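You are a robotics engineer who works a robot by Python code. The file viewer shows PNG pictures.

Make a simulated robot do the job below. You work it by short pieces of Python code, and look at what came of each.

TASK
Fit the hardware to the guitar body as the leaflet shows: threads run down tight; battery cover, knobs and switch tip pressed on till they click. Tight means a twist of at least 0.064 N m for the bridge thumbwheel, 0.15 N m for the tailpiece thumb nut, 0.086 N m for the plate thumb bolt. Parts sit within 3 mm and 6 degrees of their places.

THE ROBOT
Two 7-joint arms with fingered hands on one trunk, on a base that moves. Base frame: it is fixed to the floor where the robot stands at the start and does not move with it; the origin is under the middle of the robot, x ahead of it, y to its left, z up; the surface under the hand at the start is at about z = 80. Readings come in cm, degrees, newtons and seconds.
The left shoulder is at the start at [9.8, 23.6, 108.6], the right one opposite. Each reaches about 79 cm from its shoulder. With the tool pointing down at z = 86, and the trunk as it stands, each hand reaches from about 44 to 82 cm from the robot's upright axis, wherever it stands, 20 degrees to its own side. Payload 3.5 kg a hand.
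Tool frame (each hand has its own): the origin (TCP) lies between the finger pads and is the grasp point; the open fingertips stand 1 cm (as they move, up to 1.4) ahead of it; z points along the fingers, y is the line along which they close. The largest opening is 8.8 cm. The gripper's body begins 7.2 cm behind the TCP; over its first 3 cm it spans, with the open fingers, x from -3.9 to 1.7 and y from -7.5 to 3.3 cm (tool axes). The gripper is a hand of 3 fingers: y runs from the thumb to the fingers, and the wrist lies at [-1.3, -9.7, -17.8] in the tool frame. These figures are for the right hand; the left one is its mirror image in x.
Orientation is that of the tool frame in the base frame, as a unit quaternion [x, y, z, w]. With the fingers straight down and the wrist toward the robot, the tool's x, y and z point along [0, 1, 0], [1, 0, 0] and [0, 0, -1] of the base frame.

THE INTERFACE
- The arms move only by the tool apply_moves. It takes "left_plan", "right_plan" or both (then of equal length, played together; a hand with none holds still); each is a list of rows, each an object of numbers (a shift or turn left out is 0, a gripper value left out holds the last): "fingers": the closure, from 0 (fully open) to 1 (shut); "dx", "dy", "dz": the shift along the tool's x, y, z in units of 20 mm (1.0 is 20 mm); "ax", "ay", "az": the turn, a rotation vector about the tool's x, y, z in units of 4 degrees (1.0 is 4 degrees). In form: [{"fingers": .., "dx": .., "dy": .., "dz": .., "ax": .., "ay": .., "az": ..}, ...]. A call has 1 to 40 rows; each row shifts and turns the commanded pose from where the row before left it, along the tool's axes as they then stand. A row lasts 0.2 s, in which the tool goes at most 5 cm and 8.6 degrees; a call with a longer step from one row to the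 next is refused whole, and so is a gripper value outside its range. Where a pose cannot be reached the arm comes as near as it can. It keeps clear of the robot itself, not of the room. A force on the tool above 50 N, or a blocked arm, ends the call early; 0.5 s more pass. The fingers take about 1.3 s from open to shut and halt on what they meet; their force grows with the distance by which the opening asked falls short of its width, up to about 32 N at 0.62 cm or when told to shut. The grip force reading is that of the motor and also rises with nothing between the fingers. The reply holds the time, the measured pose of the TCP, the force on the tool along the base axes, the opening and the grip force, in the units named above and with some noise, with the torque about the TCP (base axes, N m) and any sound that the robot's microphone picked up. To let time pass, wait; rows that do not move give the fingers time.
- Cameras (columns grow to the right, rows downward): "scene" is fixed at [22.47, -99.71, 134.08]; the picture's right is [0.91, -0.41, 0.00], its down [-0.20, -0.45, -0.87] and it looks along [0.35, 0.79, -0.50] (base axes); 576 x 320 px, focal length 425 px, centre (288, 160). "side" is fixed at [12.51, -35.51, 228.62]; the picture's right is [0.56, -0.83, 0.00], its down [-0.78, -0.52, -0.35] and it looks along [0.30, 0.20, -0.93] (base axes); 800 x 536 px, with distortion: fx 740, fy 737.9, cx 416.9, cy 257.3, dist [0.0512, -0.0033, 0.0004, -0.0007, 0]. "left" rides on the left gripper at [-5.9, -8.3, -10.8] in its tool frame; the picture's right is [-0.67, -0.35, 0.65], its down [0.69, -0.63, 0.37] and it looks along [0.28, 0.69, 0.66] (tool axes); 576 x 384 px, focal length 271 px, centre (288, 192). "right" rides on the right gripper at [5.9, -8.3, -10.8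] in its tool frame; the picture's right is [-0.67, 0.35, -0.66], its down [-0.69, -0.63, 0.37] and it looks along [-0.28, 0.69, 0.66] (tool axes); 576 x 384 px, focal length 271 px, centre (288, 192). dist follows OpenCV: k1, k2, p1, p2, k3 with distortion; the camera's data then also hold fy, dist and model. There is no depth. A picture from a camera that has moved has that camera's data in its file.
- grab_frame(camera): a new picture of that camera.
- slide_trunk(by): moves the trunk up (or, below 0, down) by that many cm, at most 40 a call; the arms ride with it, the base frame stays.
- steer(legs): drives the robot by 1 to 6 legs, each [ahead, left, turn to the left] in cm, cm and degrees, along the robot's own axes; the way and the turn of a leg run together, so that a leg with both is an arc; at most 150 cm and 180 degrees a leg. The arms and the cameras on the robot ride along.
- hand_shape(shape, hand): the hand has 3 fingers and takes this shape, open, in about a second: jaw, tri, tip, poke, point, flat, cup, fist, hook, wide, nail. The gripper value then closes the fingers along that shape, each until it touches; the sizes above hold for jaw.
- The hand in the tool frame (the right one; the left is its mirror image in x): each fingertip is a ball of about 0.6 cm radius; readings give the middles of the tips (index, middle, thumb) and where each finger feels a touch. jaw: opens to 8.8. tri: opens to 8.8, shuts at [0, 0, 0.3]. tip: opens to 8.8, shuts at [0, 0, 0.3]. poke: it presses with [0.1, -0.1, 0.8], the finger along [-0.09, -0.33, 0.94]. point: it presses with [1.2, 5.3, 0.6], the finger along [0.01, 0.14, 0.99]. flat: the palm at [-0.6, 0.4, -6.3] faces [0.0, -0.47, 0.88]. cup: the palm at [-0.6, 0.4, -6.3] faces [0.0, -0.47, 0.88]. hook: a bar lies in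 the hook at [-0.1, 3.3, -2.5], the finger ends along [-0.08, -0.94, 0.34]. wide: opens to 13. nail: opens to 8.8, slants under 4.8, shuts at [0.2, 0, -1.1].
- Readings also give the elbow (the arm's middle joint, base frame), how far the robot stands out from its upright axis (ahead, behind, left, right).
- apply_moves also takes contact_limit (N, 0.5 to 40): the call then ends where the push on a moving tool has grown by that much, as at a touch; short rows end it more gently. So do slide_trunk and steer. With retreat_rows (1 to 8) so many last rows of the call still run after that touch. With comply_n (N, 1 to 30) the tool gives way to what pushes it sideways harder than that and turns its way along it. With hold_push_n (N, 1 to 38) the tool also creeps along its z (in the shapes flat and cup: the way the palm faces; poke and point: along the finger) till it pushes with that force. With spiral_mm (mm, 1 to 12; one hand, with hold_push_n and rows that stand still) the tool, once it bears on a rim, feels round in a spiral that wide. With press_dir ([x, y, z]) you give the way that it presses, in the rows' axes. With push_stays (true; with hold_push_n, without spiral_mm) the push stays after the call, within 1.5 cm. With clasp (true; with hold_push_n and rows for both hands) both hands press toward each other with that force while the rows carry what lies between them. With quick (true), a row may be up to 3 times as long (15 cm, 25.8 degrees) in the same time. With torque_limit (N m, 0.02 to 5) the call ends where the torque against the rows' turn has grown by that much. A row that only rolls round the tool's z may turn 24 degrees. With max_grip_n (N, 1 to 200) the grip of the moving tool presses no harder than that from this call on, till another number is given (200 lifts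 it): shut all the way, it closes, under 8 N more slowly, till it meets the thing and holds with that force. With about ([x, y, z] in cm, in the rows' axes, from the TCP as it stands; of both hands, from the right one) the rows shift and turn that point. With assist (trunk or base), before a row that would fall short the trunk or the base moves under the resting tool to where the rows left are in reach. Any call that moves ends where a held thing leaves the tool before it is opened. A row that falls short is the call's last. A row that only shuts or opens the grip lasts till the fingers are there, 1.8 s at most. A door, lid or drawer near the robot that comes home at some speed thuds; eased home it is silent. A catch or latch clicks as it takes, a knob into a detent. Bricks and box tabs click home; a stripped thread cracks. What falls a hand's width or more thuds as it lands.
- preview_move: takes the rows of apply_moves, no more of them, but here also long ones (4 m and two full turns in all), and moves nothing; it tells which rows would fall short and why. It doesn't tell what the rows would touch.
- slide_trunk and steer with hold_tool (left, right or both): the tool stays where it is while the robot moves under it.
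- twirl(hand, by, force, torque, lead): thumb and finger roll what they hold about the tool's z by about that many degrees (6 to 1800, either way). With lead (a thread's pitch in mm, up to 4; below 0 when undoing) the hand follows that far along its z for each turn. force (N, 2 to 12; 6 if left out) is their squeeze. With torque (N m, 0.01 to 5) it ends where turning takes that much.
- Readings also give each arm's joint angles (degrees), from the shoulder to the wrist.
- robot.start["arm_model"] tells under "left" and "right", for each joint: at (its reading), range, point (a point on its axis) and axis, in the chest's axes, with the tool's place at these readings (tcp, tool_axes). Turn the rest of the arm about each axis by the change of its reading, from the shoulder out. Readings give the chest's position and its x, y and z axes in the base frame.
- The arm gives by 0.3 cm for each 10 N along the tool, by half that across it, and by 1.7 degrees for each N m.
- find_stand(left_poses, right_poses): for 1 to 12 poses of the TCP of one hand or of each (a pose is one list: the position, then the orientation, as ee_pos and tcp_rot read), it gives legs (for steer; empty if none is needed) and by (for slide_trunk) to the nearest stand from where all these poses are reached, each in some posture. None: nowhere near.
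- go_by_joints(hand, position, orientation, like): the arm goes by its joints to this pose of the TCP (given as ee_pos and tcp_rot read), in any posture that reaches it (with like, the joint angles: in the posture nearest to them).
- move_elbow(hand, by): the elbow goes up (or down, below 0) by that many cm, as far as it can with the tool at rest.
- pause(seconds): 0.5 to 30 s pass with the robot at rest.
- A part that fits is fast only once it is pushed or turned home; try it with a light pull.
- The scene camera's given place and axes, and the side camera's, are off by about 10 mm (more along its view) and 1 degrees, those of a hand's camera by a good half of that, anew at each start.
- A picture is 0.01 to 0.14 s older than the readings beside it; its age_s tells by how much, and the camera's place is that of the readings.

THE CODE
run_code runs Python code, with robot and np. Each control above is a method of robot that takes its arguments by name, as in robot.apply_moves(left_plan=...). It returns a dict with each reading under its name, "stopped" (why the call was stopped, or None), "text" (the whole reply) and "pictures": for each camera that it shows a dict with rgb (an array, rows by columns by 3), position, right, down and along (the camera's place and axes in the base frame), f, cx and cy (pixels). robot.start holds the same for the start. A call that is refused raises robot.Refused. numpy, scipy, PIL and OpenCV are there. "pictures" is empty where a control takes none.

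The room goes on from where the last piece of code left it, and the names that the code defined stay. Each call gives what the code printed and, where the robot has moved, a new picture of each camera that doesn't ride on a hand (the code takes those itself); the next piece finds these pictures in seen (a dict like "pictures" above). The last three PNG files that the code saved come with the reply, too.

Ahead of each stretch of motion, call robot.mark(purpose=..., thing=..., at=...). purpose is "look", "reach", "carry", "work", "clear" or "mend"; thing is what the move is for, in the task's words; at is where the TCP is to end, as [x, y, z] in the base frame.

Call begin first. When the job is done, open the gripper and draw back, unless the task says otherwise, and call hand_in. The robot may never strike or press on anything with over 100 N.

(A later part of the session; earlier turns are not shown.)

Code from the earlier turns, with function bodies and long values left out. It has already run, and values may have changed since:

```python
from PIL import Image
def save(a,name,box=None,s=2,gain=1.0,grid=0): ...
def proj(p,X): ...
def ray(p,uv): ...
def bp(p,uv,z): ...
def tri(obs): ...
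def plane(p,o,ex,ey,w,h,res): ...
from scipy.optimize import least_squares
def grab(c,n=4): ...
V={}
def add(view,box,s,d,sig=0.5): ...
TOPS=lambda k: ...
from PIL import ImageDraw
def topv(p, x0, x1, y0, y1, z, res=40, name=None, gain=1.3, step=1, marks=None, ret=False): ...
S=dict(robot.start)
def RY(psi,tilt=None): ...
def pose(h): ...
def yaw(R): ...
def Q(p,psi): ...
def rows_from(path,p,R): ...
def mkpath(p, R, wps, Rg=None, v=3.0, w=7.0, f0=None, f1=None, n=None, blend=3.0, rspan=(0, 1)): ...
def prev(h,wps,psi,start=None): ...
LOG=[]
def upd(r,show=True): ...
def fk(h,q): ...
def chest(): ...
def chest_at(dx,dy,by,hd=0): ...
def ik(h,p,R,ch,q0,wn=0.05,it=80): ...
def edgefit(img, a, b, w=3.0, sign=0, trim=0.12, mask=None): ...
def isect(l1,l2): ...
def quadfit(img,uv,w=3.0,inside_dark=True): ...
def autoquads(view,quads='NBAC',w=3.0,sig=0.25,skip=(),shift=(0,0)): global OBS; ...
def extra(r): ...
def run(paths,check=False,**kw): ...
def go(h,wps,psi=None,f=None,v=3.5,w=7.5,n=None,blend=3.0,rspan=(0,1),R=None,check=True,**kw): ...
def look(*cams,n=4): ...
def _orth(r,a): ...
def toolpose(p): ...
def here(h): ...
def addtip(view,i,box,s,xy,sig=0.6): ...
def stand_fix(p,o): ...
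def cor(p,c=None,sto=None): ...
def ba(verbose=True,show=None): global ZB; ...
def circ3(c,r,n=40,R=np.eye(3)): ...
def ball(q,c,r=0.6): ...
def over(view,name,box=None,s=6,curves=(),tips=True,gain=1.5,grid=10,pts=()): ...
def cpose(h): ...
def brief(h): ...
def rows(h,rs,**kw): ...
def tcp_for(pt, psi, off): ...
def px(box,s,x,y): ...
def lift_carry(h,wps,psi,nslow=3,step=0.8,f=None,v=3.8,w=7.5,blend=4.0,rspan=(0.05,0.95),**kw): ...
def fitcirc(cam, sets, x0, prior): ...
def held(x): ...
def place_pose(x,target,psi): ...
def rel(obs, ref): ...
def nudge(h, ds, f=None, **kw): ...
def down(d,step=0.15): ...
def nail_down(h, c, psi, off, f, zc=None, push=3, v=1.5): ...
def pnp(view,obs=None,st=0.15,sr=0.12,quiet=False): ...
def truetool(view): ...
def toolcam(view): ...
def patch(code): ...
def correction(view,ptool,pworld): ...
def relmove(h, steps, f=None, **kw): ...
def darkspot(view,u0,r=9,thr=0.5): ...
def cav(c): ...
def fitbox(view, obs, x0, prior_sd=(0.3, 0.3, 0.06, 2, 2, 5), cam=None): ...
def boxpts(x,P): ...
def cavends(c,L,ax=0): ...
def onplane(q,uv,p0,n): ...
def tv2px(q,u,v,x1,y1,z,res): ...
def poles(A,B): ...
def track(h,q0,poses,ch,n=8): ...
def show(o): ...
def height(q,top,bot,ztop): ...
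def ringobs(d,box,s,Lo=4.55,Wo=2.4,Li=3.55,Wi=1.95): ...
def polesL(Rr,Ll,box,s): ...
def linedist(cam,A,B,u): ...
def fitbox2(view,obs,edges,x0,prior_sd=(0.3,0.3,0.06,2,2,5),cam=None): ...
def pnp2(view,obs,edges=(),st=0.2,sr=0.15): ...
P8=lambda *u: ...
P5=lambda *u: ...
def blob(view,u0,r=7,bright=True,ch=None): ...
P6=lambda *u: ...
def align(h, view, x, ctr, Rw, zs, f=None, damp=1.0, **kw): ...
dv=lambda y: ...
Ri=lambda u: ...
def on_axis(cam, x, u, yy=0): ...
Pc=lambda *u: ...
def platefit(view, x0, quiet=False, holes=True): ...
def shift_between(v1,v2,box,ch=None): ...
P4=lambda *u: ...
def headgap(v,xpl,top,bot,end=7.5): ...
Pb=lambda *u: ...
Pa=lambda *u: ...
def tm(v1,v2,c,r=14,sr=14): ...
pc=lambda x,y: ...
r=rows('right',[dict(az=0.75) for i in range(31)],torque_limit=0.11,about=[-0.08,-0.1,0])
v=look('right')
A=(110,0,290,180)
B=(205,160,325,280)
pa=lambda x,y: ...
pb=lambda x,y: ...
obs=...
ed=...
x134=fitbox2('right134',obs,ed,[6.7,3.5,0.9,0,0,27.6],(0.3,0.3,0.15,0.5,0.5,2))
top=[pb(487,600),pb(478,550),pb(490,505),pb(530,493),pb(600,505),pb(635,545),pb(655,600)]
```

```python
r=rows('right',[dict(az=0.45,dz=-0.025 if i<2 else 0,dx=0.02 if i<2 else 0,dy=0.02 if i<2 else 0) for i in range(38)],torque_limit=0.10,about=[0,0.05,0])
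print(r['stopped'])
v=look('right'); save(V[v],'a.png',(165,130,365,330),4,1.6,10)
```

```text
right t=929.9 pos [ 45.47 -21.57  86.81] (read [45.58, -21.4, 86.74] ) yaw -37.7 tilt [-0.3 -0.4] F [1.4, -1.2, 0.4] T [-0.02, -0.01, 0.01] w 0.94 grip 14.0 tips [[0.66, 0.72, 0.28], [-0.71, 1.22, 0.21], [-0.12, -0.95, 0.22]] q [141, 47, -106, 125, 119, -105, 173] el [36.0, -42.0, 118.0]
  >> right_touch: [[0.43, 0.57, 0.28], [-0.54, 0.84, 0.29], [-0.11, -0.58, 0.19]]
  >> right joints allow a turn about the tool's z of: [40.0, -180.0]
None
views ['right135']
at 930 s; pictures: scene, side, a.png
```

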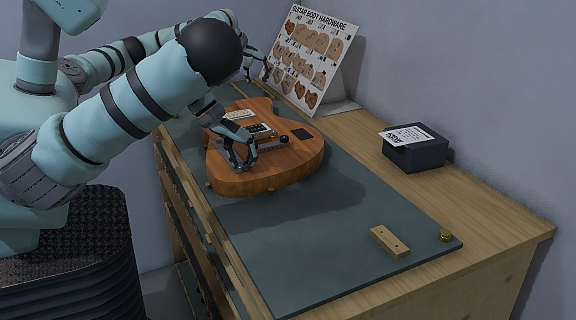

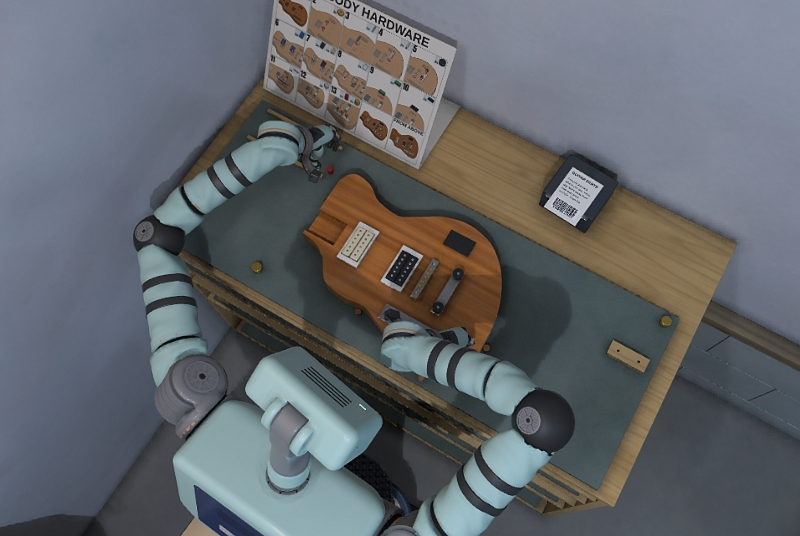

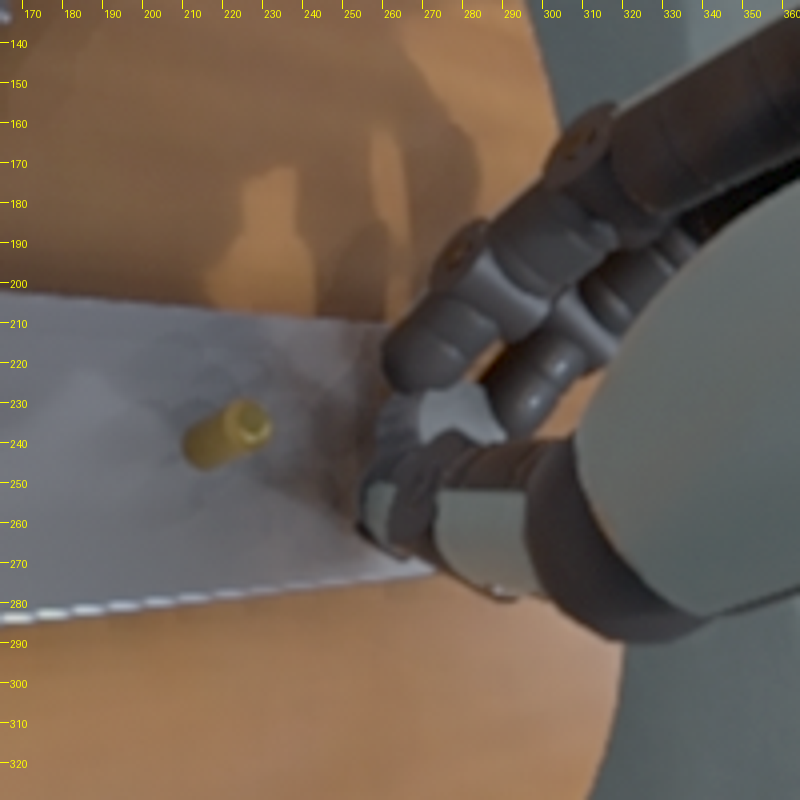

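```python
def stroke(h,y0,y1,fo=0.73,lim=0.10,step=0.9,grip=20,fix=(0,0,0),about=(0,0,0)):
    p,R=here(h); a=y0-yaw(R); n=int(np.ceil(abs(a)/7.5))+1
    w=np.r_[0.5,np.ones(n-2),0.5]; w=w/w.sum()
    rs=[dict(fingers=fo),{}]+[dict(az=float(-a*k/4)) for k in w]
    rs[-1].update(dx=fix[0]/2,dy=fix[1]/2,dz=fix[2]/2)
    rows(h,rs,about=list(about))
    if S['stopped']: return
    rows(h,[dict(fingers=1.0),{}],max_grip_n=grip)
    if S['stopped']: return
    n=int(round((y0-y1)/4/step))
    r=rows(h,[dict(az=step) for i in range(n)],torque_limit=lim,about=list(about))
    return r
robot.mark(purpose='work',thing='plate thumb bolt',at=[45.5,-21.6,86.8])
r=stroke('right',46,-34)
v=look('right'); save(V[v],'a.png',(165,130,365,330),4,1.6,10)
```

```text
right t=934.0 pos [ 45.43 -21.47  86.74] (read [45.56, -21.45, 86.73] ) yaw 45.7 tilt [ 0.2 -0.4] F [-0.4, 0.0, 0.9] T [0.0, 0.0, -0.01] w 2.39 grip 0.0 tips [[0.68, 1.71, 0.25], [-0.67, 1.81, 0.31], [0.02, -1.76, 0.26]] q [112, 74, -82, 133, 91, -61, 64] el [32.0, -57.0, 109.0]
  >> right joints allow a turn about the tool's z of: [130.0, -100.0]
right t=935.2 pos [ 45.49 -21.55  86.74] (read [45.51, -21.52, 86.76] ) yaw 46.0 tilt [ 0.1 -0.1] F [-2.0, -2.4, 1.5] T [-0.07, 0.04, 0.05] w 0.51 grip 18.9 tips [[0.69, 0.7, 0.26], [-0.62, 0.86, 0.34], [-0.05, -1.41, 0.35]] q [112, 75, -82, 133, 91, -61, 63] el [32.0, -57.0, 109.0]
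  >> left_mean force: [-0.02, -0.15, 0.21]
  >> right_mean force: [-0.49, -0.9, 1.63]
  >> right_touch: [[0.52, 0.3, 0.26], [-0.55, 0.45, 0.26], [0.0, -1.09, 0.5]]
  >> right joints allow a turn about the tool's z of: [130.0, -100.0]
right t=940.1 pos [ 45.66 -21.54  86.81] (read [45.53, -21.41, 86.71] ) yaw -33.4 tilt [ 0.  -0.3] F [0.7, -2.2, -0.2] T [-0.04, -0.03, 0.01] w 0.49 grip 18.2 tips [[0.69, 0.7, 0.26], [-0.57, 0.97, 0.37], [-0.07, -1.11, 0.29]] q [139, 48, -105, 126, 115, -104, 170] el [36.0, -43.0, 118.0]
  >> right_touch: [[0.4, 0.6, 0.32], [-0.46, 0.83, 0.42], [-0.1, -0.73, 0.25]]
  >> right joints allow a turn about the tool's z of: [50.0, -180.0]
views ['right136']
at 940 s; pictures: scene, side, a.png
```

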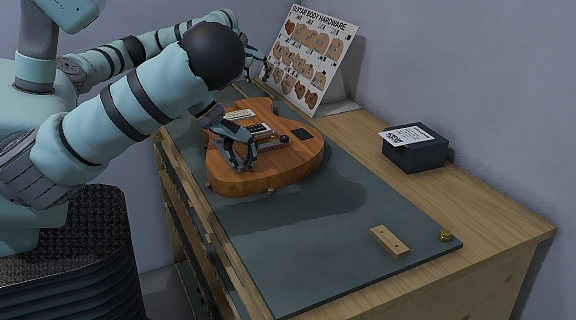

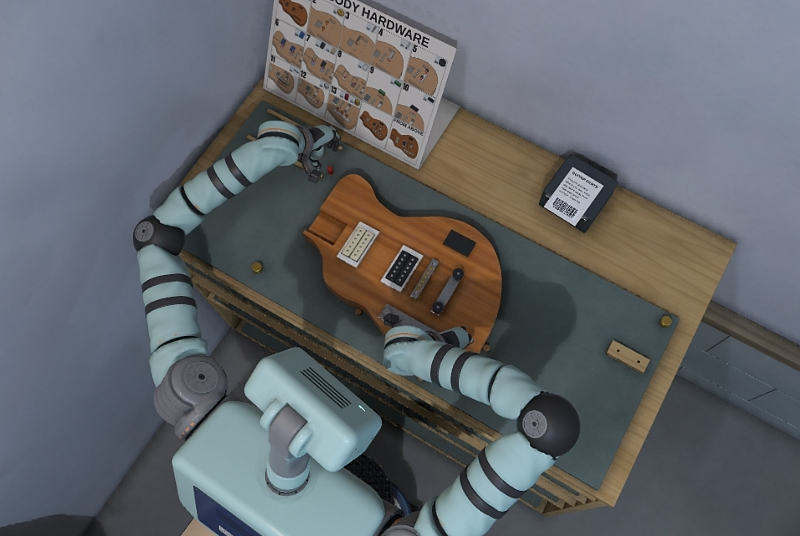

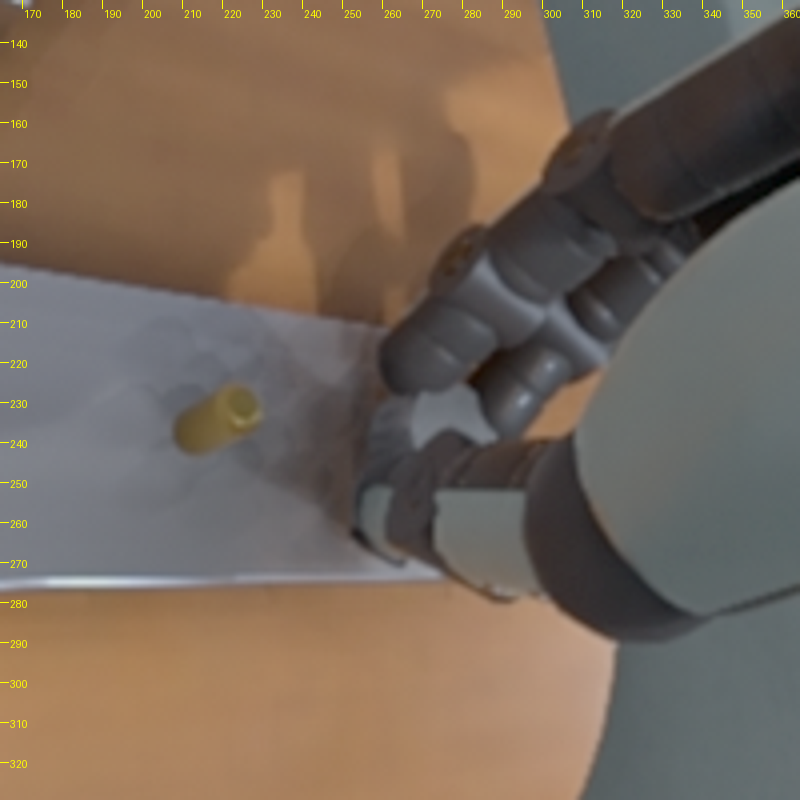

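```python
r=stroke('right',46,-34)
print(S['stopped'])
v=look('right'); save(V[v],'a.png',(165,130,365,330),4,1.6,10)
```

```text
right t=944.2 pos [ 45.56 -21.39  86.77] (read [45.5, -21.41, 86.69] ) yaw 46.0 tilt [ 0.1 -0.2] F [-0.7, 0.6, -0.3] T [-0.03, 0.03, 0.02] w 2.33 grip 0.1 tips [[0.74, 1.8, 0.37], [-0.78, 1.85, 0.31], [0.06, -1.89, 0.27]] q [111, 74, -81, 132, 91, -62, 63] el [32.0, -57.0, 109.0]
  >> right joints allow a turn about the tool's z of: [130.0, -100.0]
right t=945.7 pos [ 45.47 -21.44  86.72] (read [45.49, -21.44, 86.6] ) yaw 46.0 tilt [-0.  -0.2] F [-2.6, 0.3, -0.3] T [0.03, -0.02, -0.01] w 0.84 grip 14.4 tips [[0.76, 0.41, 0.22], [-1.06, 0.72, 0.32], [0.11, -1.31, 0.21]] q [111, 74, -81, 132, 91, -62, 63] el [32.0, -57.0, 109.0]
  >> left_mean force: [-0.01, 0.22, 0.02]
  >> right_mean force: [0.42, 0.65, 0.7]
  >> right_touch: [[0.48, 0.18, 0.22], [-0.66, 0.51, 0.4], [0.08, -0.94, 0.21]]
  >> right joints allow a turn about the tool's z of: [130.0, -100.0]
right t=950.5 pos [ 45.71 -21.48  86.8 ] (read [45.74, -21.63, 86.78] ) yaw -33.3 tilt [ 0.2 -0.8] F [5.1, -2.7, 1.0] T [-0.08, -0.05, 0.0] w 0.57 grip 20.1 tips [[0.8, 0.38, 0.37], [-0.63, 1.01, 0.48], [-0.01, -1.09, 0.23]] q [139, 48, -105, 126, 116, -106, 170] el [36.0, -43.0, 118.0]
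  >> right_touch: [[0.38, 0.32, 0.32], [-0.48, 0.76, 0.56], [-0.07, -0.84, 0.15]]
  >> right joints allow a turn about the tool's z of: [50.0, -180.0]
None
views ['right137']
at 950 s; pictures: scene, side, a.png
```

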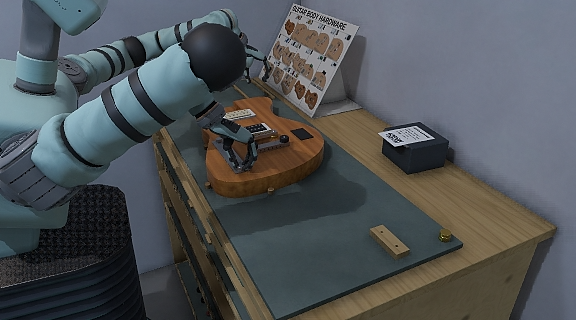

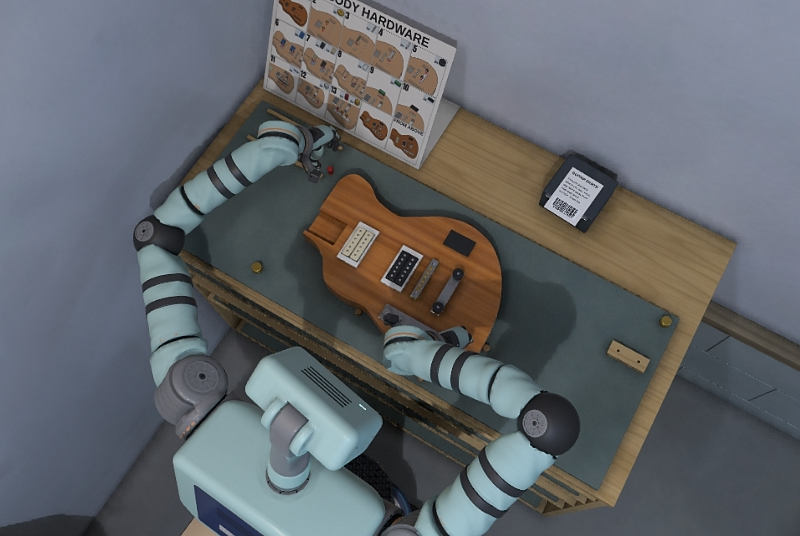

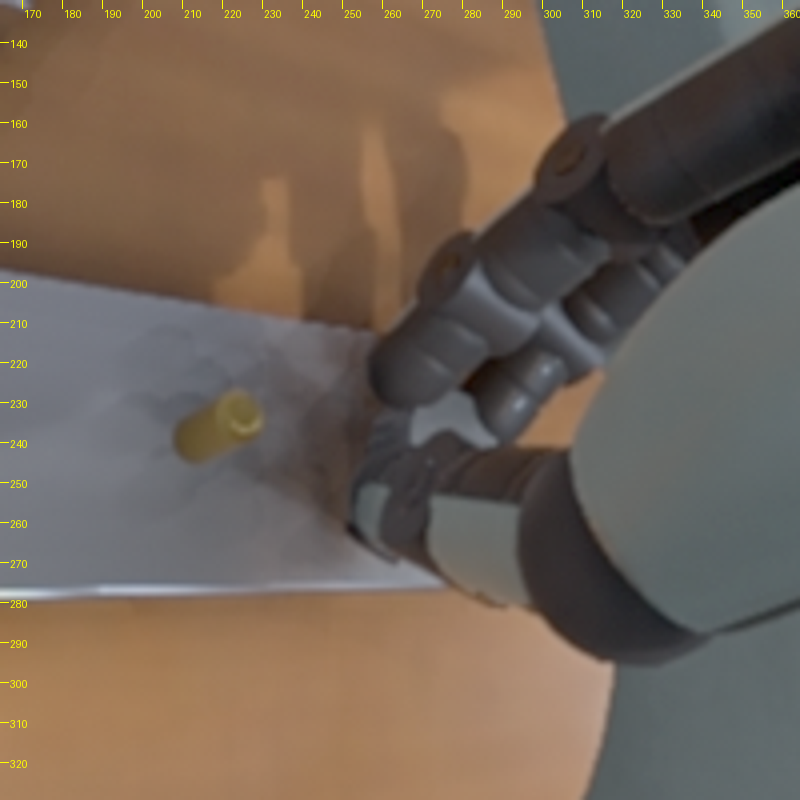

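```python
def back(h,y0,fo=0.73,fix=(0,0,0),about=(0,0,0)):
    p,R=here(h); a=y0-yaw(R); n=int(np.ceil(abs(a)/7.5))+1
    w=np.r_[0.5,np.ones(n-2),0.5]; w=w/w.sum()
    rs=[dict(fingers=fo),{}]+[dict(az=float(-a*k/4)) for k in w]
    rs[-1].update(dx=fix[0]/2,dy=fix[1]/2,dz=fix[2]/2)
    return rows(h,rs,about=list(about))
back('right',46)
v=look('right',n=6)
W=Image.new('RGB',(1440,1440))
save(V[v],'a.png',(215,165,305,275),10,1.6,10)
save(V[v],'b.png',(175,0,285,135),8,1.6,10)
```

```text
right t=955.3 pos [ 45.49 -21.31  86.85] (read [45.56, -21.49, 86.83] ) yaw 46.5 tilt [ 0.2 -0.4] F [-0.6, 0.0, -0.5] T [0.01, 0.01, -0.02] w 2.6 grip 0.1 tips [[0.71, 1.8, 0.34], [-0.65, 1.78, 0.25], [0.02, -1.9, 0.21]] q [112, 74, -82, 132, 92, -61, 62] el [32.0, -57.0, 109.0]
  >> right joints allow a turn about the tool's z of: [130.0, -100.0]
views ['right138']
at 955 s; pictures: scene, side, a.png, b.png
```

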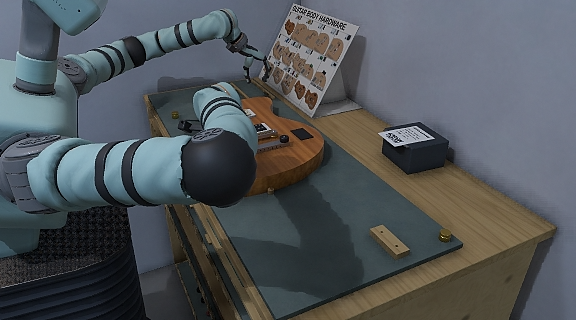

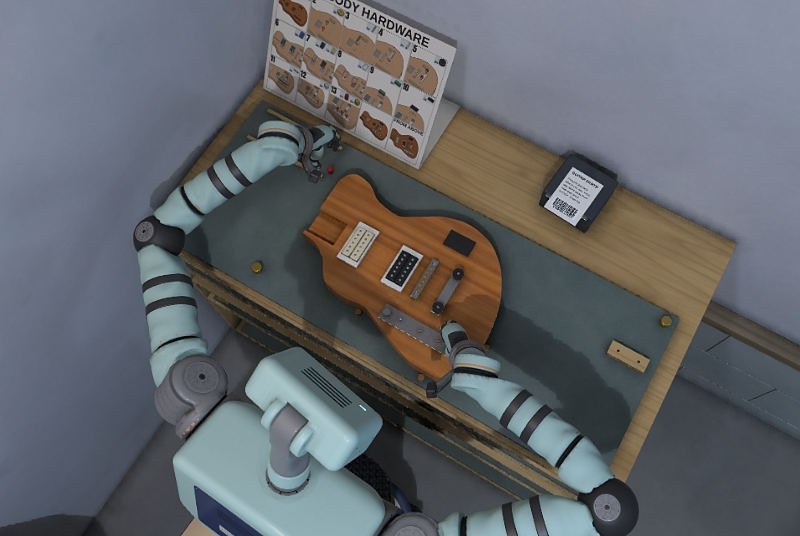

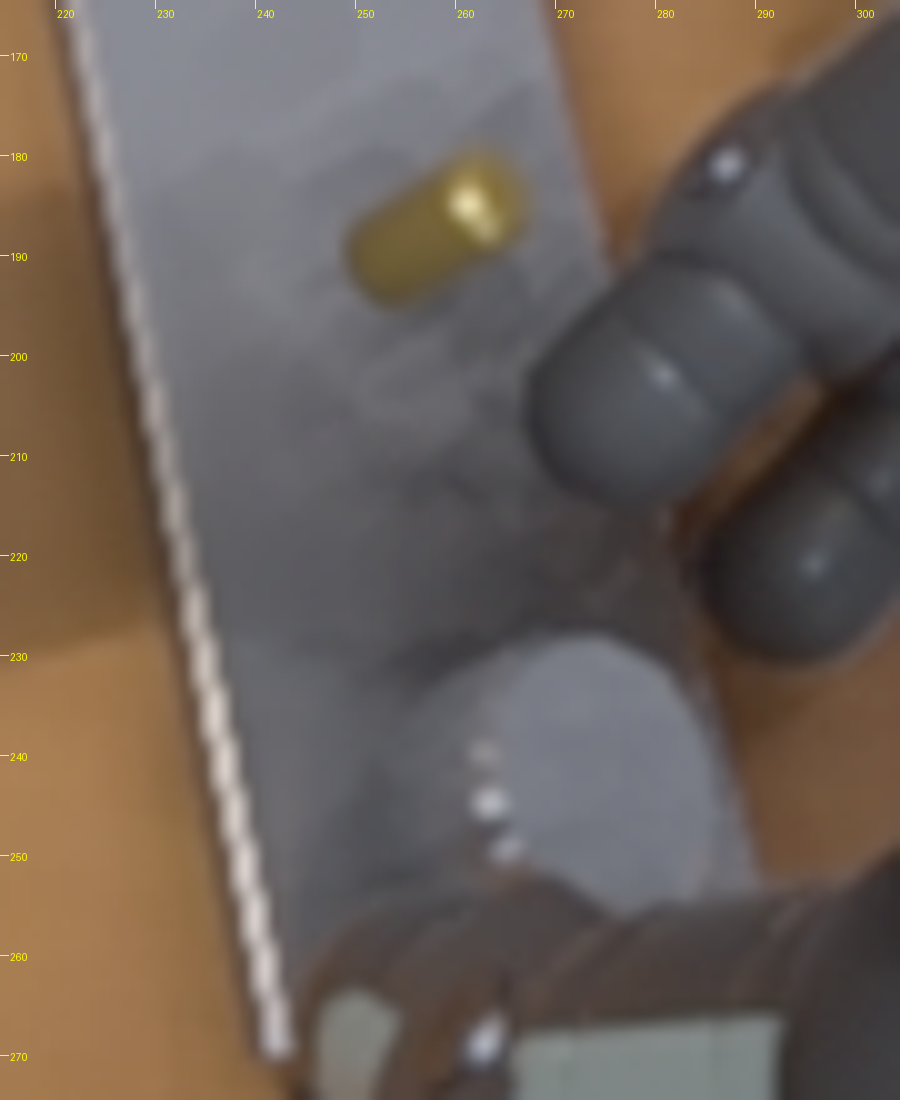

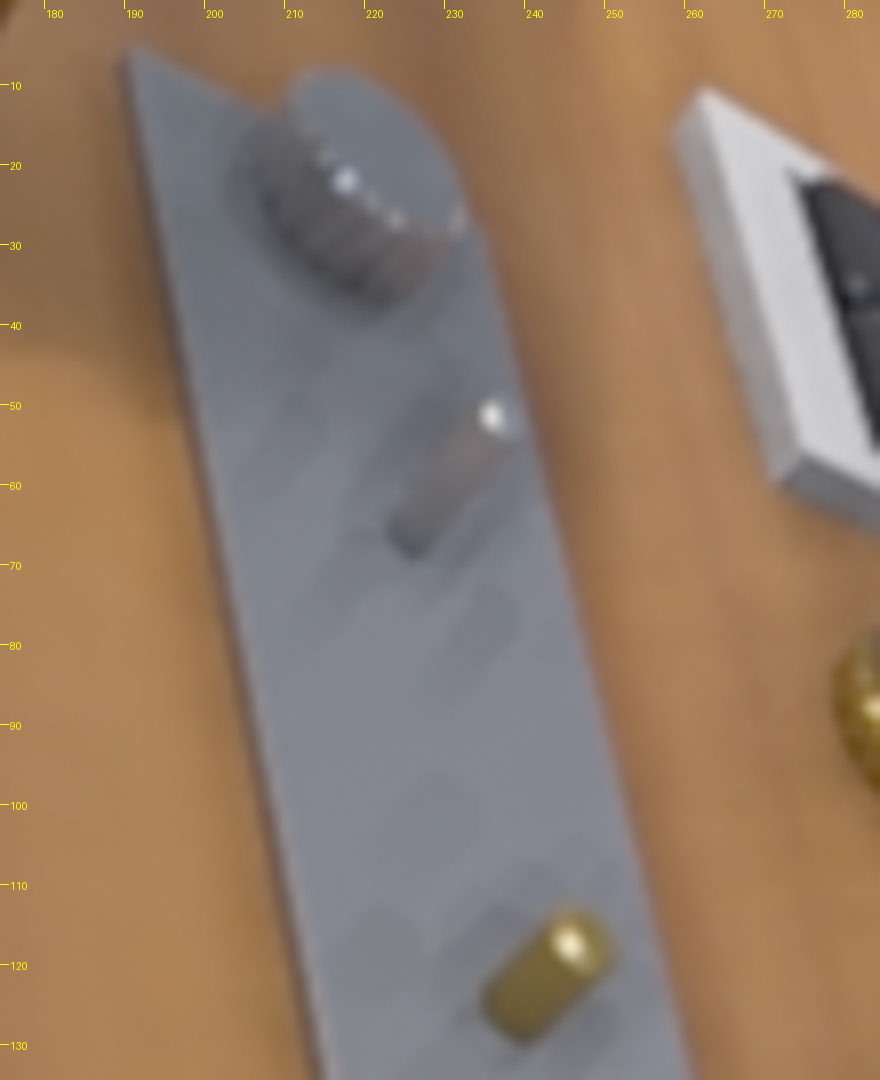

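```python
A=(215,165,305,275);B=(175,0,285,135)
pa=lambda x,y:px(A,10,x,y); pb=lambda x,y:px(B,8,x,y)
obs=[((8.5,-1.7,0),pb(128,45)),((-8.5,-1.7,0),pa(282,1058)),((4.2,0,0),pb(412,535)),((-0.2,0,0),pb(520,1005)),((-4.4,0,0),pa(393,260)),((-0.2,0,-0.9),pb(580,947)),((-4.4,0,-0.9),pa(482,200))]
ed=[((-8,1.7,0),(8,1.7,0),u) for u in [pb(500,300),pb(592,660),pb(690,1060),pa(560,80),pa(755,860)]]+[((-8,-1.7,0),(8,-1.7,0),u) for u in [pb(198,400),pb(320,1040),pa(113,200),pa(220,730)]]
x138=fitbox2('right138',obs,ed,[5.5,5.0,1.05,0,0,43.4],(0.3,0.3,0.15,0.5,0.5,2))
top=[pa(487,752),pa(490,802),pa(506,848),pa(495,700),pa(530,655),pa(580,635),pa(640,648),pa(690,700),pa(718,790),pa(700,890)]
xb,hole=headgap('right138',x138,top,[pa(380,800),pa(395,735)],end=-7.5)
topL=[pb(347,180),pb(397,219),pb(458,222),pb(460,175),pb(425,120),pb(370,78),pb(325,68),pb(288,92),pb(305,135),pb(435,235)]
holeL=boxpts(x138,[(7.5,0,0)])[0]
xbL=fitcirc(toolcam('right138'),[(topL,0.8,0)],np.r_[holeL-[0,0,0.8],0,0],lambda x:np.r_[(x[0]-holeL[0])/0.03,(x[1]-holeL[1])/0.03,x[3]/0.5,x[4]/0.5]); print(holeL,holeL[2]-xbL[2])
over('right138','a.png',(235,210,305,275),12,curves=[],gain=2)
```

```text
fit [ 5.35  4.94  0.97  0.13  0.17 43.46] sd [0.01 0.04 0.04 0.39 0.22 0.2 ] res [ 0.1 -0.5 -0.1 -0.2 -0.5  0.8 -0.8  0.7 -0.6  0.1  0.1 -0.2  0.2 -0.1  0.3 -0.   0.2  0.5  0.5  0.1  0.5  0.  -0.3]
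[-0.16 -0.24  0.22  0.34  0.6 ] [0.02 0.03 0.03 0.46 0.46] rms 1.15
right138 hole [-0.1  -0.22  0.98] head top over plate 0.76
[10.83 10.08  0.11 -0.38 -0.43] [0.01 0.03 0.02 0.36 0.42] rms 1.22
[10.79 10.1   0.95] 0.8399488113981437
at 955 s; pictures: a.png
```

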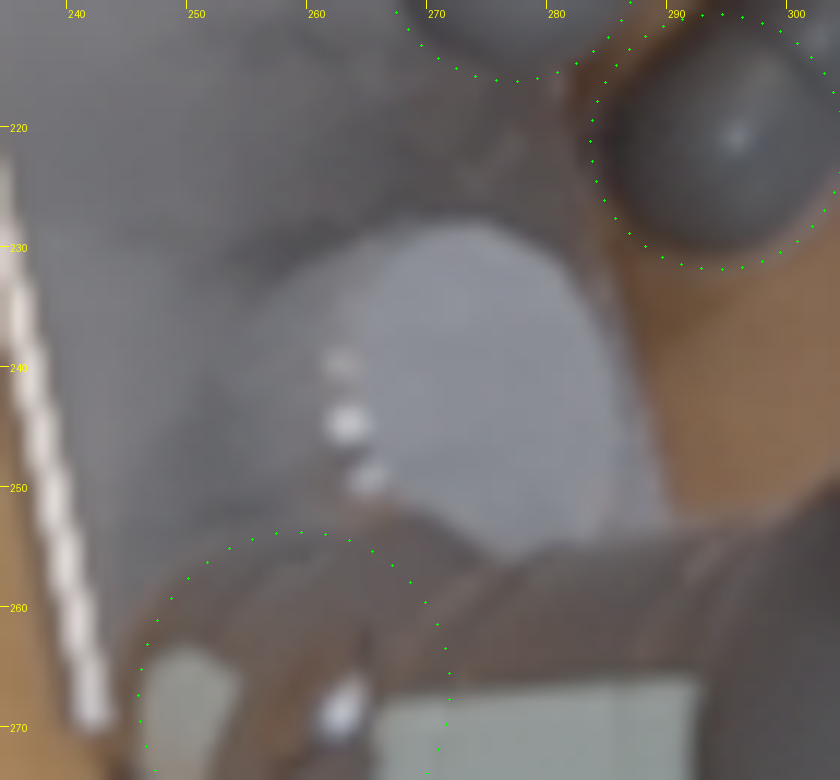

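```python
def turn(h,deg,lim=0.10,step=0.9,grip=20,fix=(0,0,0),about=(0,-0.05,0)):
    rs=[dict(fingers=1.0),{}]
    if np.any(fix): rs=[dict(dx=fix[0]/2,dy=fix[1]/2,dz=fix[2]/2)]+rs
    rows(h,rs,max_grip_n=grip)
    if S['stopped']: return
    n=int(round(deg/4/step))
    return rows(h,[dict(az=step) for i in range(n)],torque_limit=lim,about=list(about))
r=turn('right',80,fix=(-0.13,-0.15,0.02))
print(S['stopped'])
v=look('right'); save(V[v],'a.png',(165,130,365,330),4,1.6,10)
```

```text
right t=957.0 pos [ 45.56 -21.66  86.66] (read [45.54, -21.72, 86.72] ) yaw 46.4 tilt [ 0.2 -0.4] F [-0.2, -0.3, -0.1] T [0.01, -0.02, -0.01] w 0.94 grip 14.0 tips [[0.84, 0.75, 0.36], [-0.83, 0.91, 0.27], [0.1, -1.06, 0.25]] q [111, 75, -82, 133, 92, -61, 62] el [32.0, -57.0, 109.0]
  >> left_mean force: [-0.3, -0.15, -0.33]
  >> right_mean force: [0.3, 1.08, 1.41]
  >> right_touch: [[0.5, 0.57, 0.37], [-0.58, 0.62, 0.59], [-0.01, -0.83, 0.21]]
  >> right joints allow a turn about the tool's z of: [130.0, -100.0]
right t=961.8 pos [ 45.48 -21.87  86.73] (read [45.55, -21.69, 86.74] ) yaw -33.2 tilt [ 0.2 -0.5] F [-0.4, -1.7, 0.3] T [-0.06, -0.03, 0.03] w 0.7 grip 20.0 tips [[0.75, 0.72, 0.32], [-0.43, 0.89, 0.34], [-0.2, -1.17, 0.28]] q [138, 49, -104, 127, 116, -106, 171] el [36.0, -43.0, 118.0]
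  >> right_touch: [[0.69, 0.52, 0.36], [-0.24, 0.64, 0.66], [-0.16, -0.79, 0.24]]
  >> right joints allow a turn about the tool's z of: [50.0, -180.0]
None
views ['right139']
at 962 s; pictures: scene, side, a.png
```

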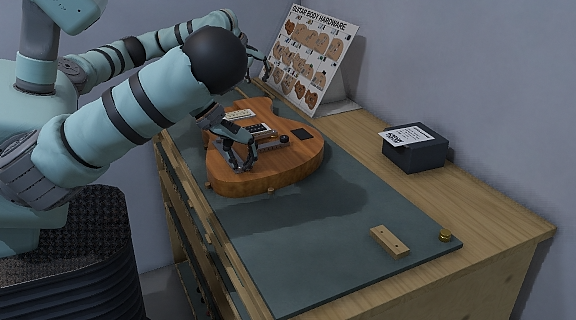

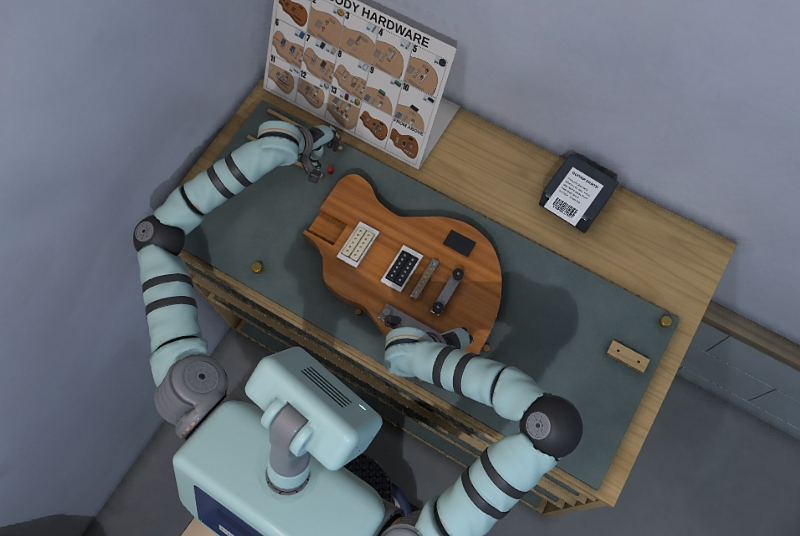

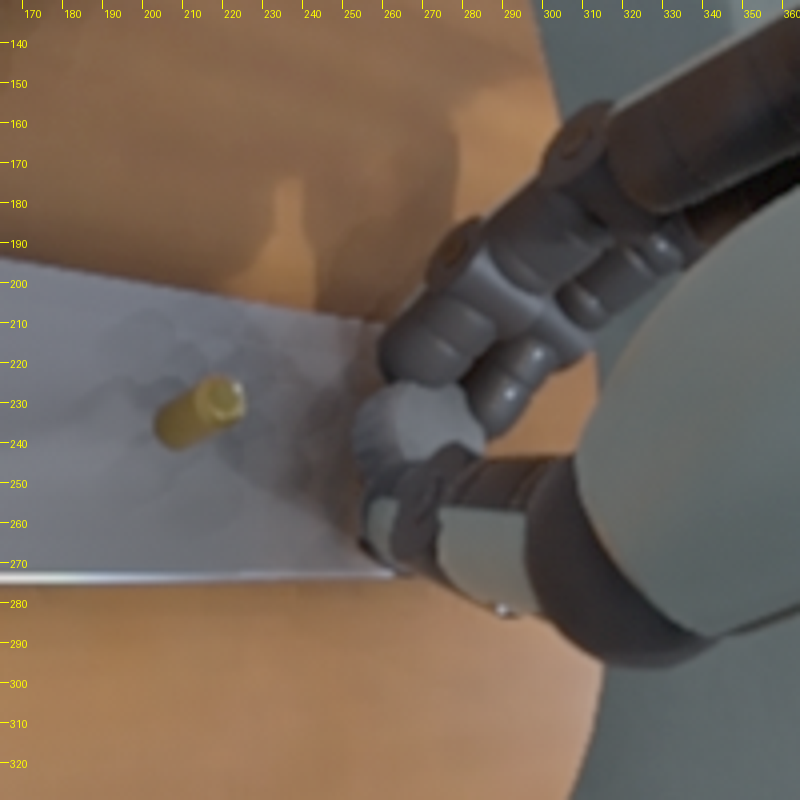

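```python
back('right',46,about=(0,-0.05,0))
v0=look('right')
r=turn('right',80)
print(S['stopped'])
v=look('right')
W=Image.new('RGB',(1440,720))
for i,k in enumerate([v0,v]):
    save(V[k],'a.png',(205,170,325,290),6,1.6,10); W.paste(Image.open('a.png'),(720*i,0))
W.save('a.png')
```

```text
right t=965.8 pos [ 45.39 -21.65  86.7 ] (read [45.39, -21.61, 86.72] ) yaw 46.2 tilt [-0.1 -0.4] F [0.8, 0.6, 1.1] T [0.05, -0.01, -0.03] w 2.29 grip 0.1 tips [[0.74, 1.87, 0.39], [-0.75, 1.82, 0.29], [0.0, -1.81, 0.2]] q [111, 75, -81, 132, 92, -62, 62] el [32.0, -57.0, 109.0]
  >> right_touch: [[0.78, 1.93, 1.01], -, -]
  >> right joints allow a turn about the tool's z of: [130.0, -100.0]
views ['right140']
right t=967.1 pos [ 45.43 -21.67  86.78] (read [45.38, -21.56, 86.69] ) yaw 46.0 tilt [-0.1 -0.3] F [-1.0, 0.1, 0.9] T [0.0, -0.03, -0.03] w 0.84 grip 14.8 tips [[0.66, 0.81, 0.28], [-0.78, 0.97, 0.36], [0.0, -1.06, 0.22]] q [111, 75, -81, 132, 92, -62, 62] el [32.0, -57.0, 109.0]
  >> left_mean force: [0.08, -0.08, -0.19]
  >> right_mean force: [-0.04, 0.55, 1.39]
  >> right_touch: [[0.53, 0.61, 0.3], [-0.54, 0.66, 0.55], [-0.1, -0.76, 0.23]]
  >> right joints allow a turn about the tool's z of: [130.0, -100.0]
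right t=971.8 pos [ 45.59 -21.7   86.69] (read [45.53, -21.65, 86.71] ) yaw -32.8 tilt [ 0.3 -0.7] F [-1.7, 3.6, -0.2] T [-0.05, 0.02, 0.01] w 0.78 grip 19.9 tips [[0.64, 0.7, 0.26], [-0.94, 0.9, 0.28], [-0.05, -1.11, 0.24]] q [138, 49, -103, 127, 116, -106, 170] el [36.0, -43.0, 117.0]
  >> right_touch: [[0.54, 0.48, 0.32], [-0.65, 0.61, 0.47], [-0.06, -0.78, 0.2]]
  >> right joints allow a turn about the tool's z of: [50.0, -180.0]
None
views ['right141']
at 972 s; pictures: scene, side, a.png
```

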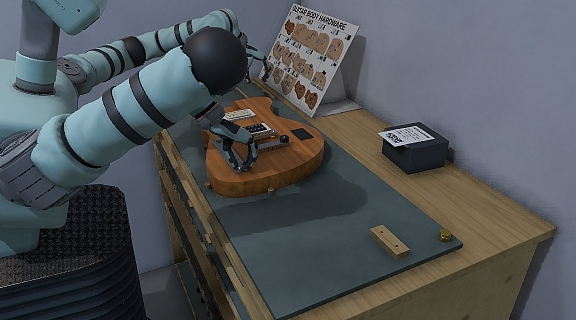

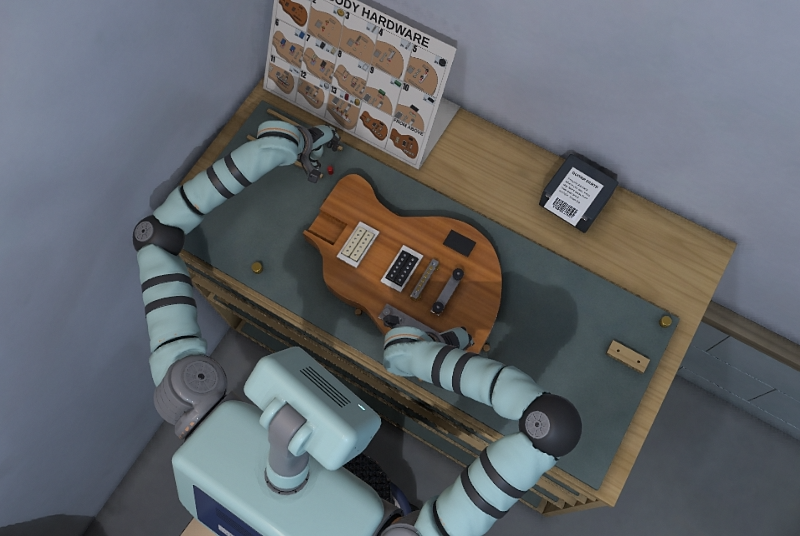

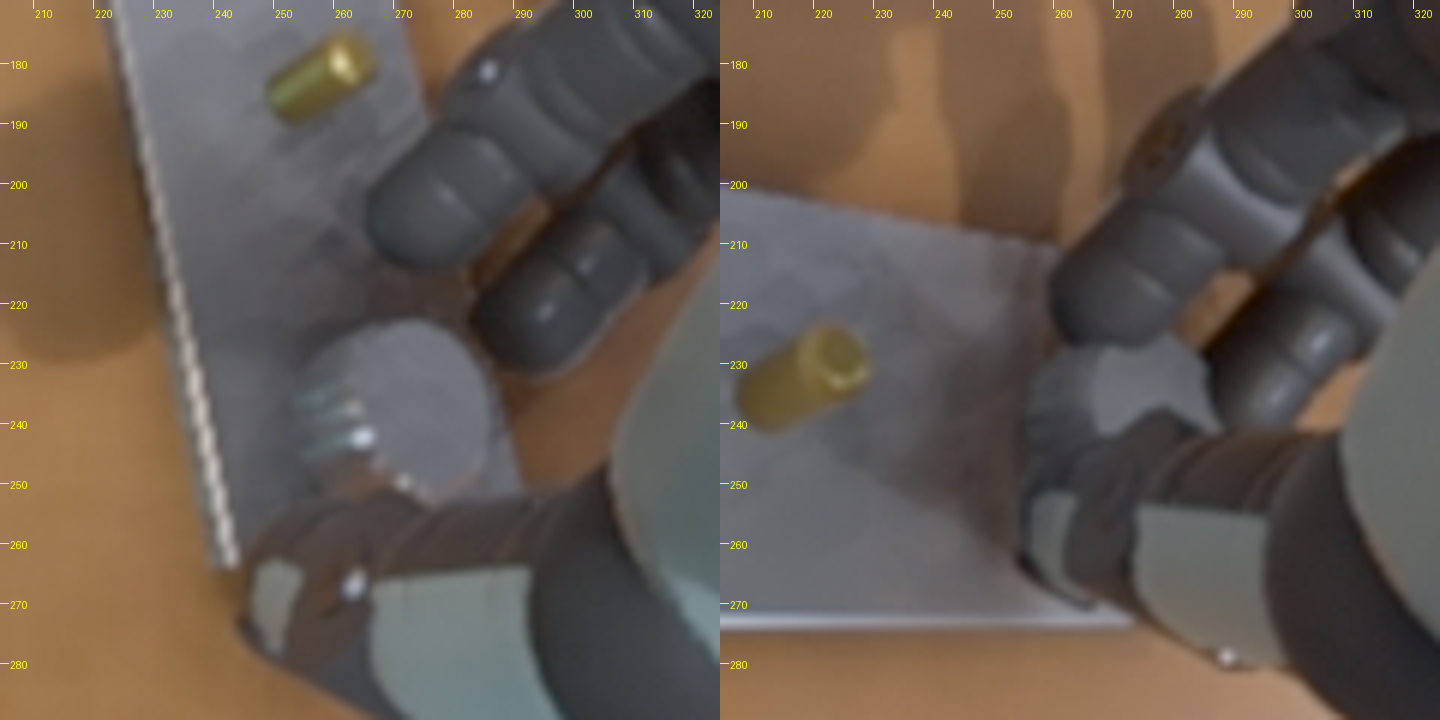

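```python
for L in LOG:
    for l in L['text'].split('\n'):
        if any(w in l for w in('crack','snap','click','thud','hear','sound')): print(L['time_s'],l)
cam=toolcam('right138')
def platefrom(vref,xref,v,feats,rs):
    P0=np.array(boxpts(xref,feats)); U0=proj(toolcam(vref),P0)
    D=[tm(vref,v,u,r=r,sr=9) for u,r in zip(U0,rs)]; U=U0+np.array([d[0] for d in D])
    def f(x): return np.r_[(proj(toolcam(v),boxpts(x,feats))-U).ravel()/0.3,(x[3:5]-xref[3:5])/0.3]
    s=least_squares(f,xref); print(v,[round(d[1],2) for d in D],s.x,(s.fun*0.3).round(1)); return s.x
feats=[(7.5,0,-0.4),(4.2,0,-0.7),(-0.2,0,-0.45),(-4.4,0,-0.45),(-8.5,-1.7,0)]
for v in['right132','right140']:
    globals()['x'+v[-3:]]=platefrom('right138',x138,v,feats,[16,14,12,11,5])
ims=[]
W=Image.new('RGB',(1500,600))
for i,(v,x) in enumerate([('right132',x132),('right138',x138),('right140',x140)]):
    c=proj(toolcam(v),boxpts(x,[(-7.5,0,-0.75)]))[0]; box=(int(c[0])-28,int(c[1])-28,int(c[0])+22,int(c[1])+32)
    save(V[v],'a.png',box,10,2.0,10); im=Image.open('a.png'); d=ImageDraw.Draw(im)
    for hh,col in[(0.7,(255,0,255)),(0.9,(0,255,255))]:
        for u in proj(toolcam(v),boxpts(x,[(-7.5+0.8*np.cos(a),0.8*np.sin(a),-hh) for a in np.linspace(0,6.28,40)])):
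            X,Y=(u+0.5-box[:2])*10; d.ellipse([X-1,Y-1,X+1,Y+1],fill=col)
    W.paste(im,(500*i,0))
W.save('a.png')
```

```text
761.7 heard: snap
right132 [0.96, 0.98, 0.98, 0.97, 0.87] [ 5.47  5.03  0.94  0.19  0.03 43.64] [-0.1 -0.   0.1 -0.   0.   0.1  0.   0.1 -0.1 -0.1  0.1 -0.1]
right140 [0.95, 0.99, 0.98, 0.97, 0.87] [ 5.55  5.13  0.94  0.15  0.11 43.01] [ 0.1  0.  -0.  -0.1 -0.1 -0.   0.   0.1  0.  -0.1  0.  -0.1]
at 972 s; pictures: a.png
```

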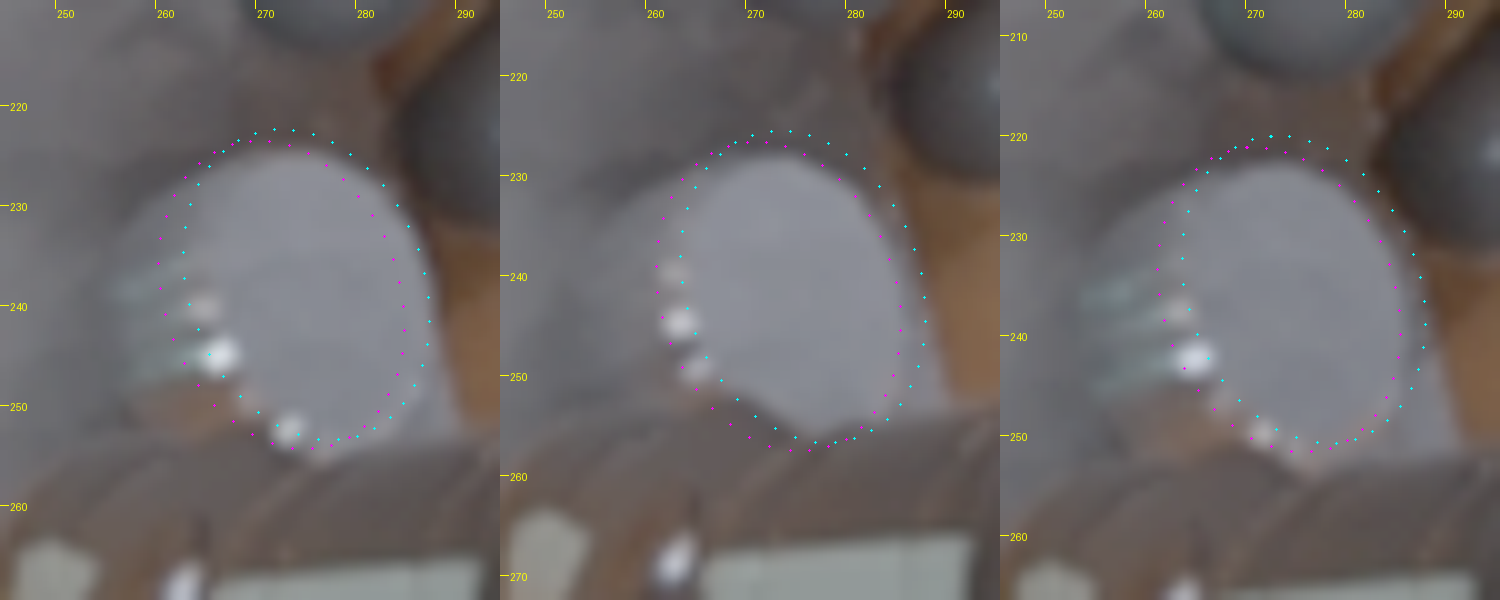

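```python
for k in range(2):
    back('right',46,about=(0,-0.05,0),fix=(0,0,-0.02 if k==0 else 0))
    v0=look('right')
    r=turn('right',80)
    print(S['stopped'])
    if S['stopped'] or S['right_wrist_torque'][2]>0.06: break
v=look('right')
W=Image.new('RGB',(1440,720))
for i,k in enumerate([v0,v]):
    save(V[k],'a.png',(205,170,325,290),6,1.6,10); W.paste(Image.open('a.png'),(720*i,0))
W.save('a.png')
```

```text
right t=976.2 pos [ 45.46 -21.6   86.81] (read [45.52, -21.76, 86.85] ) yaw 45.9 tilt [-0.1 -0.3] F [0.0, 0.6, -0.1] T [0.05, -0.01, -0.01] w 2.31 grip 0.1 tips [[0.7, 1.84, 0.49], [-0.83, 1.72, 0.46], [-0.02, -1.83, 0.31]] q [110, 75, -80, 132, 92, -62, 63] el [32.0, -57.0, 108.0]
  >> right joints allow a turn about the tool's z of: [130.0, -100.0]
views ['right142']
right t=977.5 pos [ 45.53 -21.54  86.86] (read [45.49, -21.79, 86.81] ) yaw 45.7 tilt [-0.1 -0.3] F [-0.5, 0.0, 0.0] T [0.0, -0.01, 0.01] w 0.7 grip 14.4 tips [[0.71, 0.79, 0.29], [-0.82, 0.88, 0.29], [0.05, -1.22, 0.15]] q [110, 75, -80, 132, 92, -62, 63] el [32.0, -57.0, 108.0]
  >> left_mean force: [0.02, 0.19, -0.26]
  >> right_mean force: [0.26, 0.28, 0.28]
  >> right_touch: [[0.48, 0.52, 0.4], [-0.67, 0.59, 0.38], [0.04, -0.77, 0.15]]
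  >> right joints allow a turn about the tool's z of: [130.0, -100.0]
right t=983.9 pos [ 45.48 -21.9   86.83] (read [45.52, -21.91, 86.8] ) yaw -33.2 tilt [-0.1 -0.6] F [-3.6, -2.4, -0.1] T [-0.08, 0.02, 0.09] w 0.46 grip 19.7 tips [[0.7, 0.86, 0.37], [-0.79, 0.64, 0.29], [-0.03, -1.1, 0.19]] q [138, 49, -103, 127, 116, -107, 170] el [36.0, -43.0, 117.0]
  >> right_touch: [[0.54, 0.67, 0.43], [-0.55, 0.44, 0.83], [0.09, -0.75, 0.18]]
  >> right joints allow a turn about the tool's z of: [50.0, -180.0]
None
views ['right143']
at 984 s; pictures: scene, side, a.png
```

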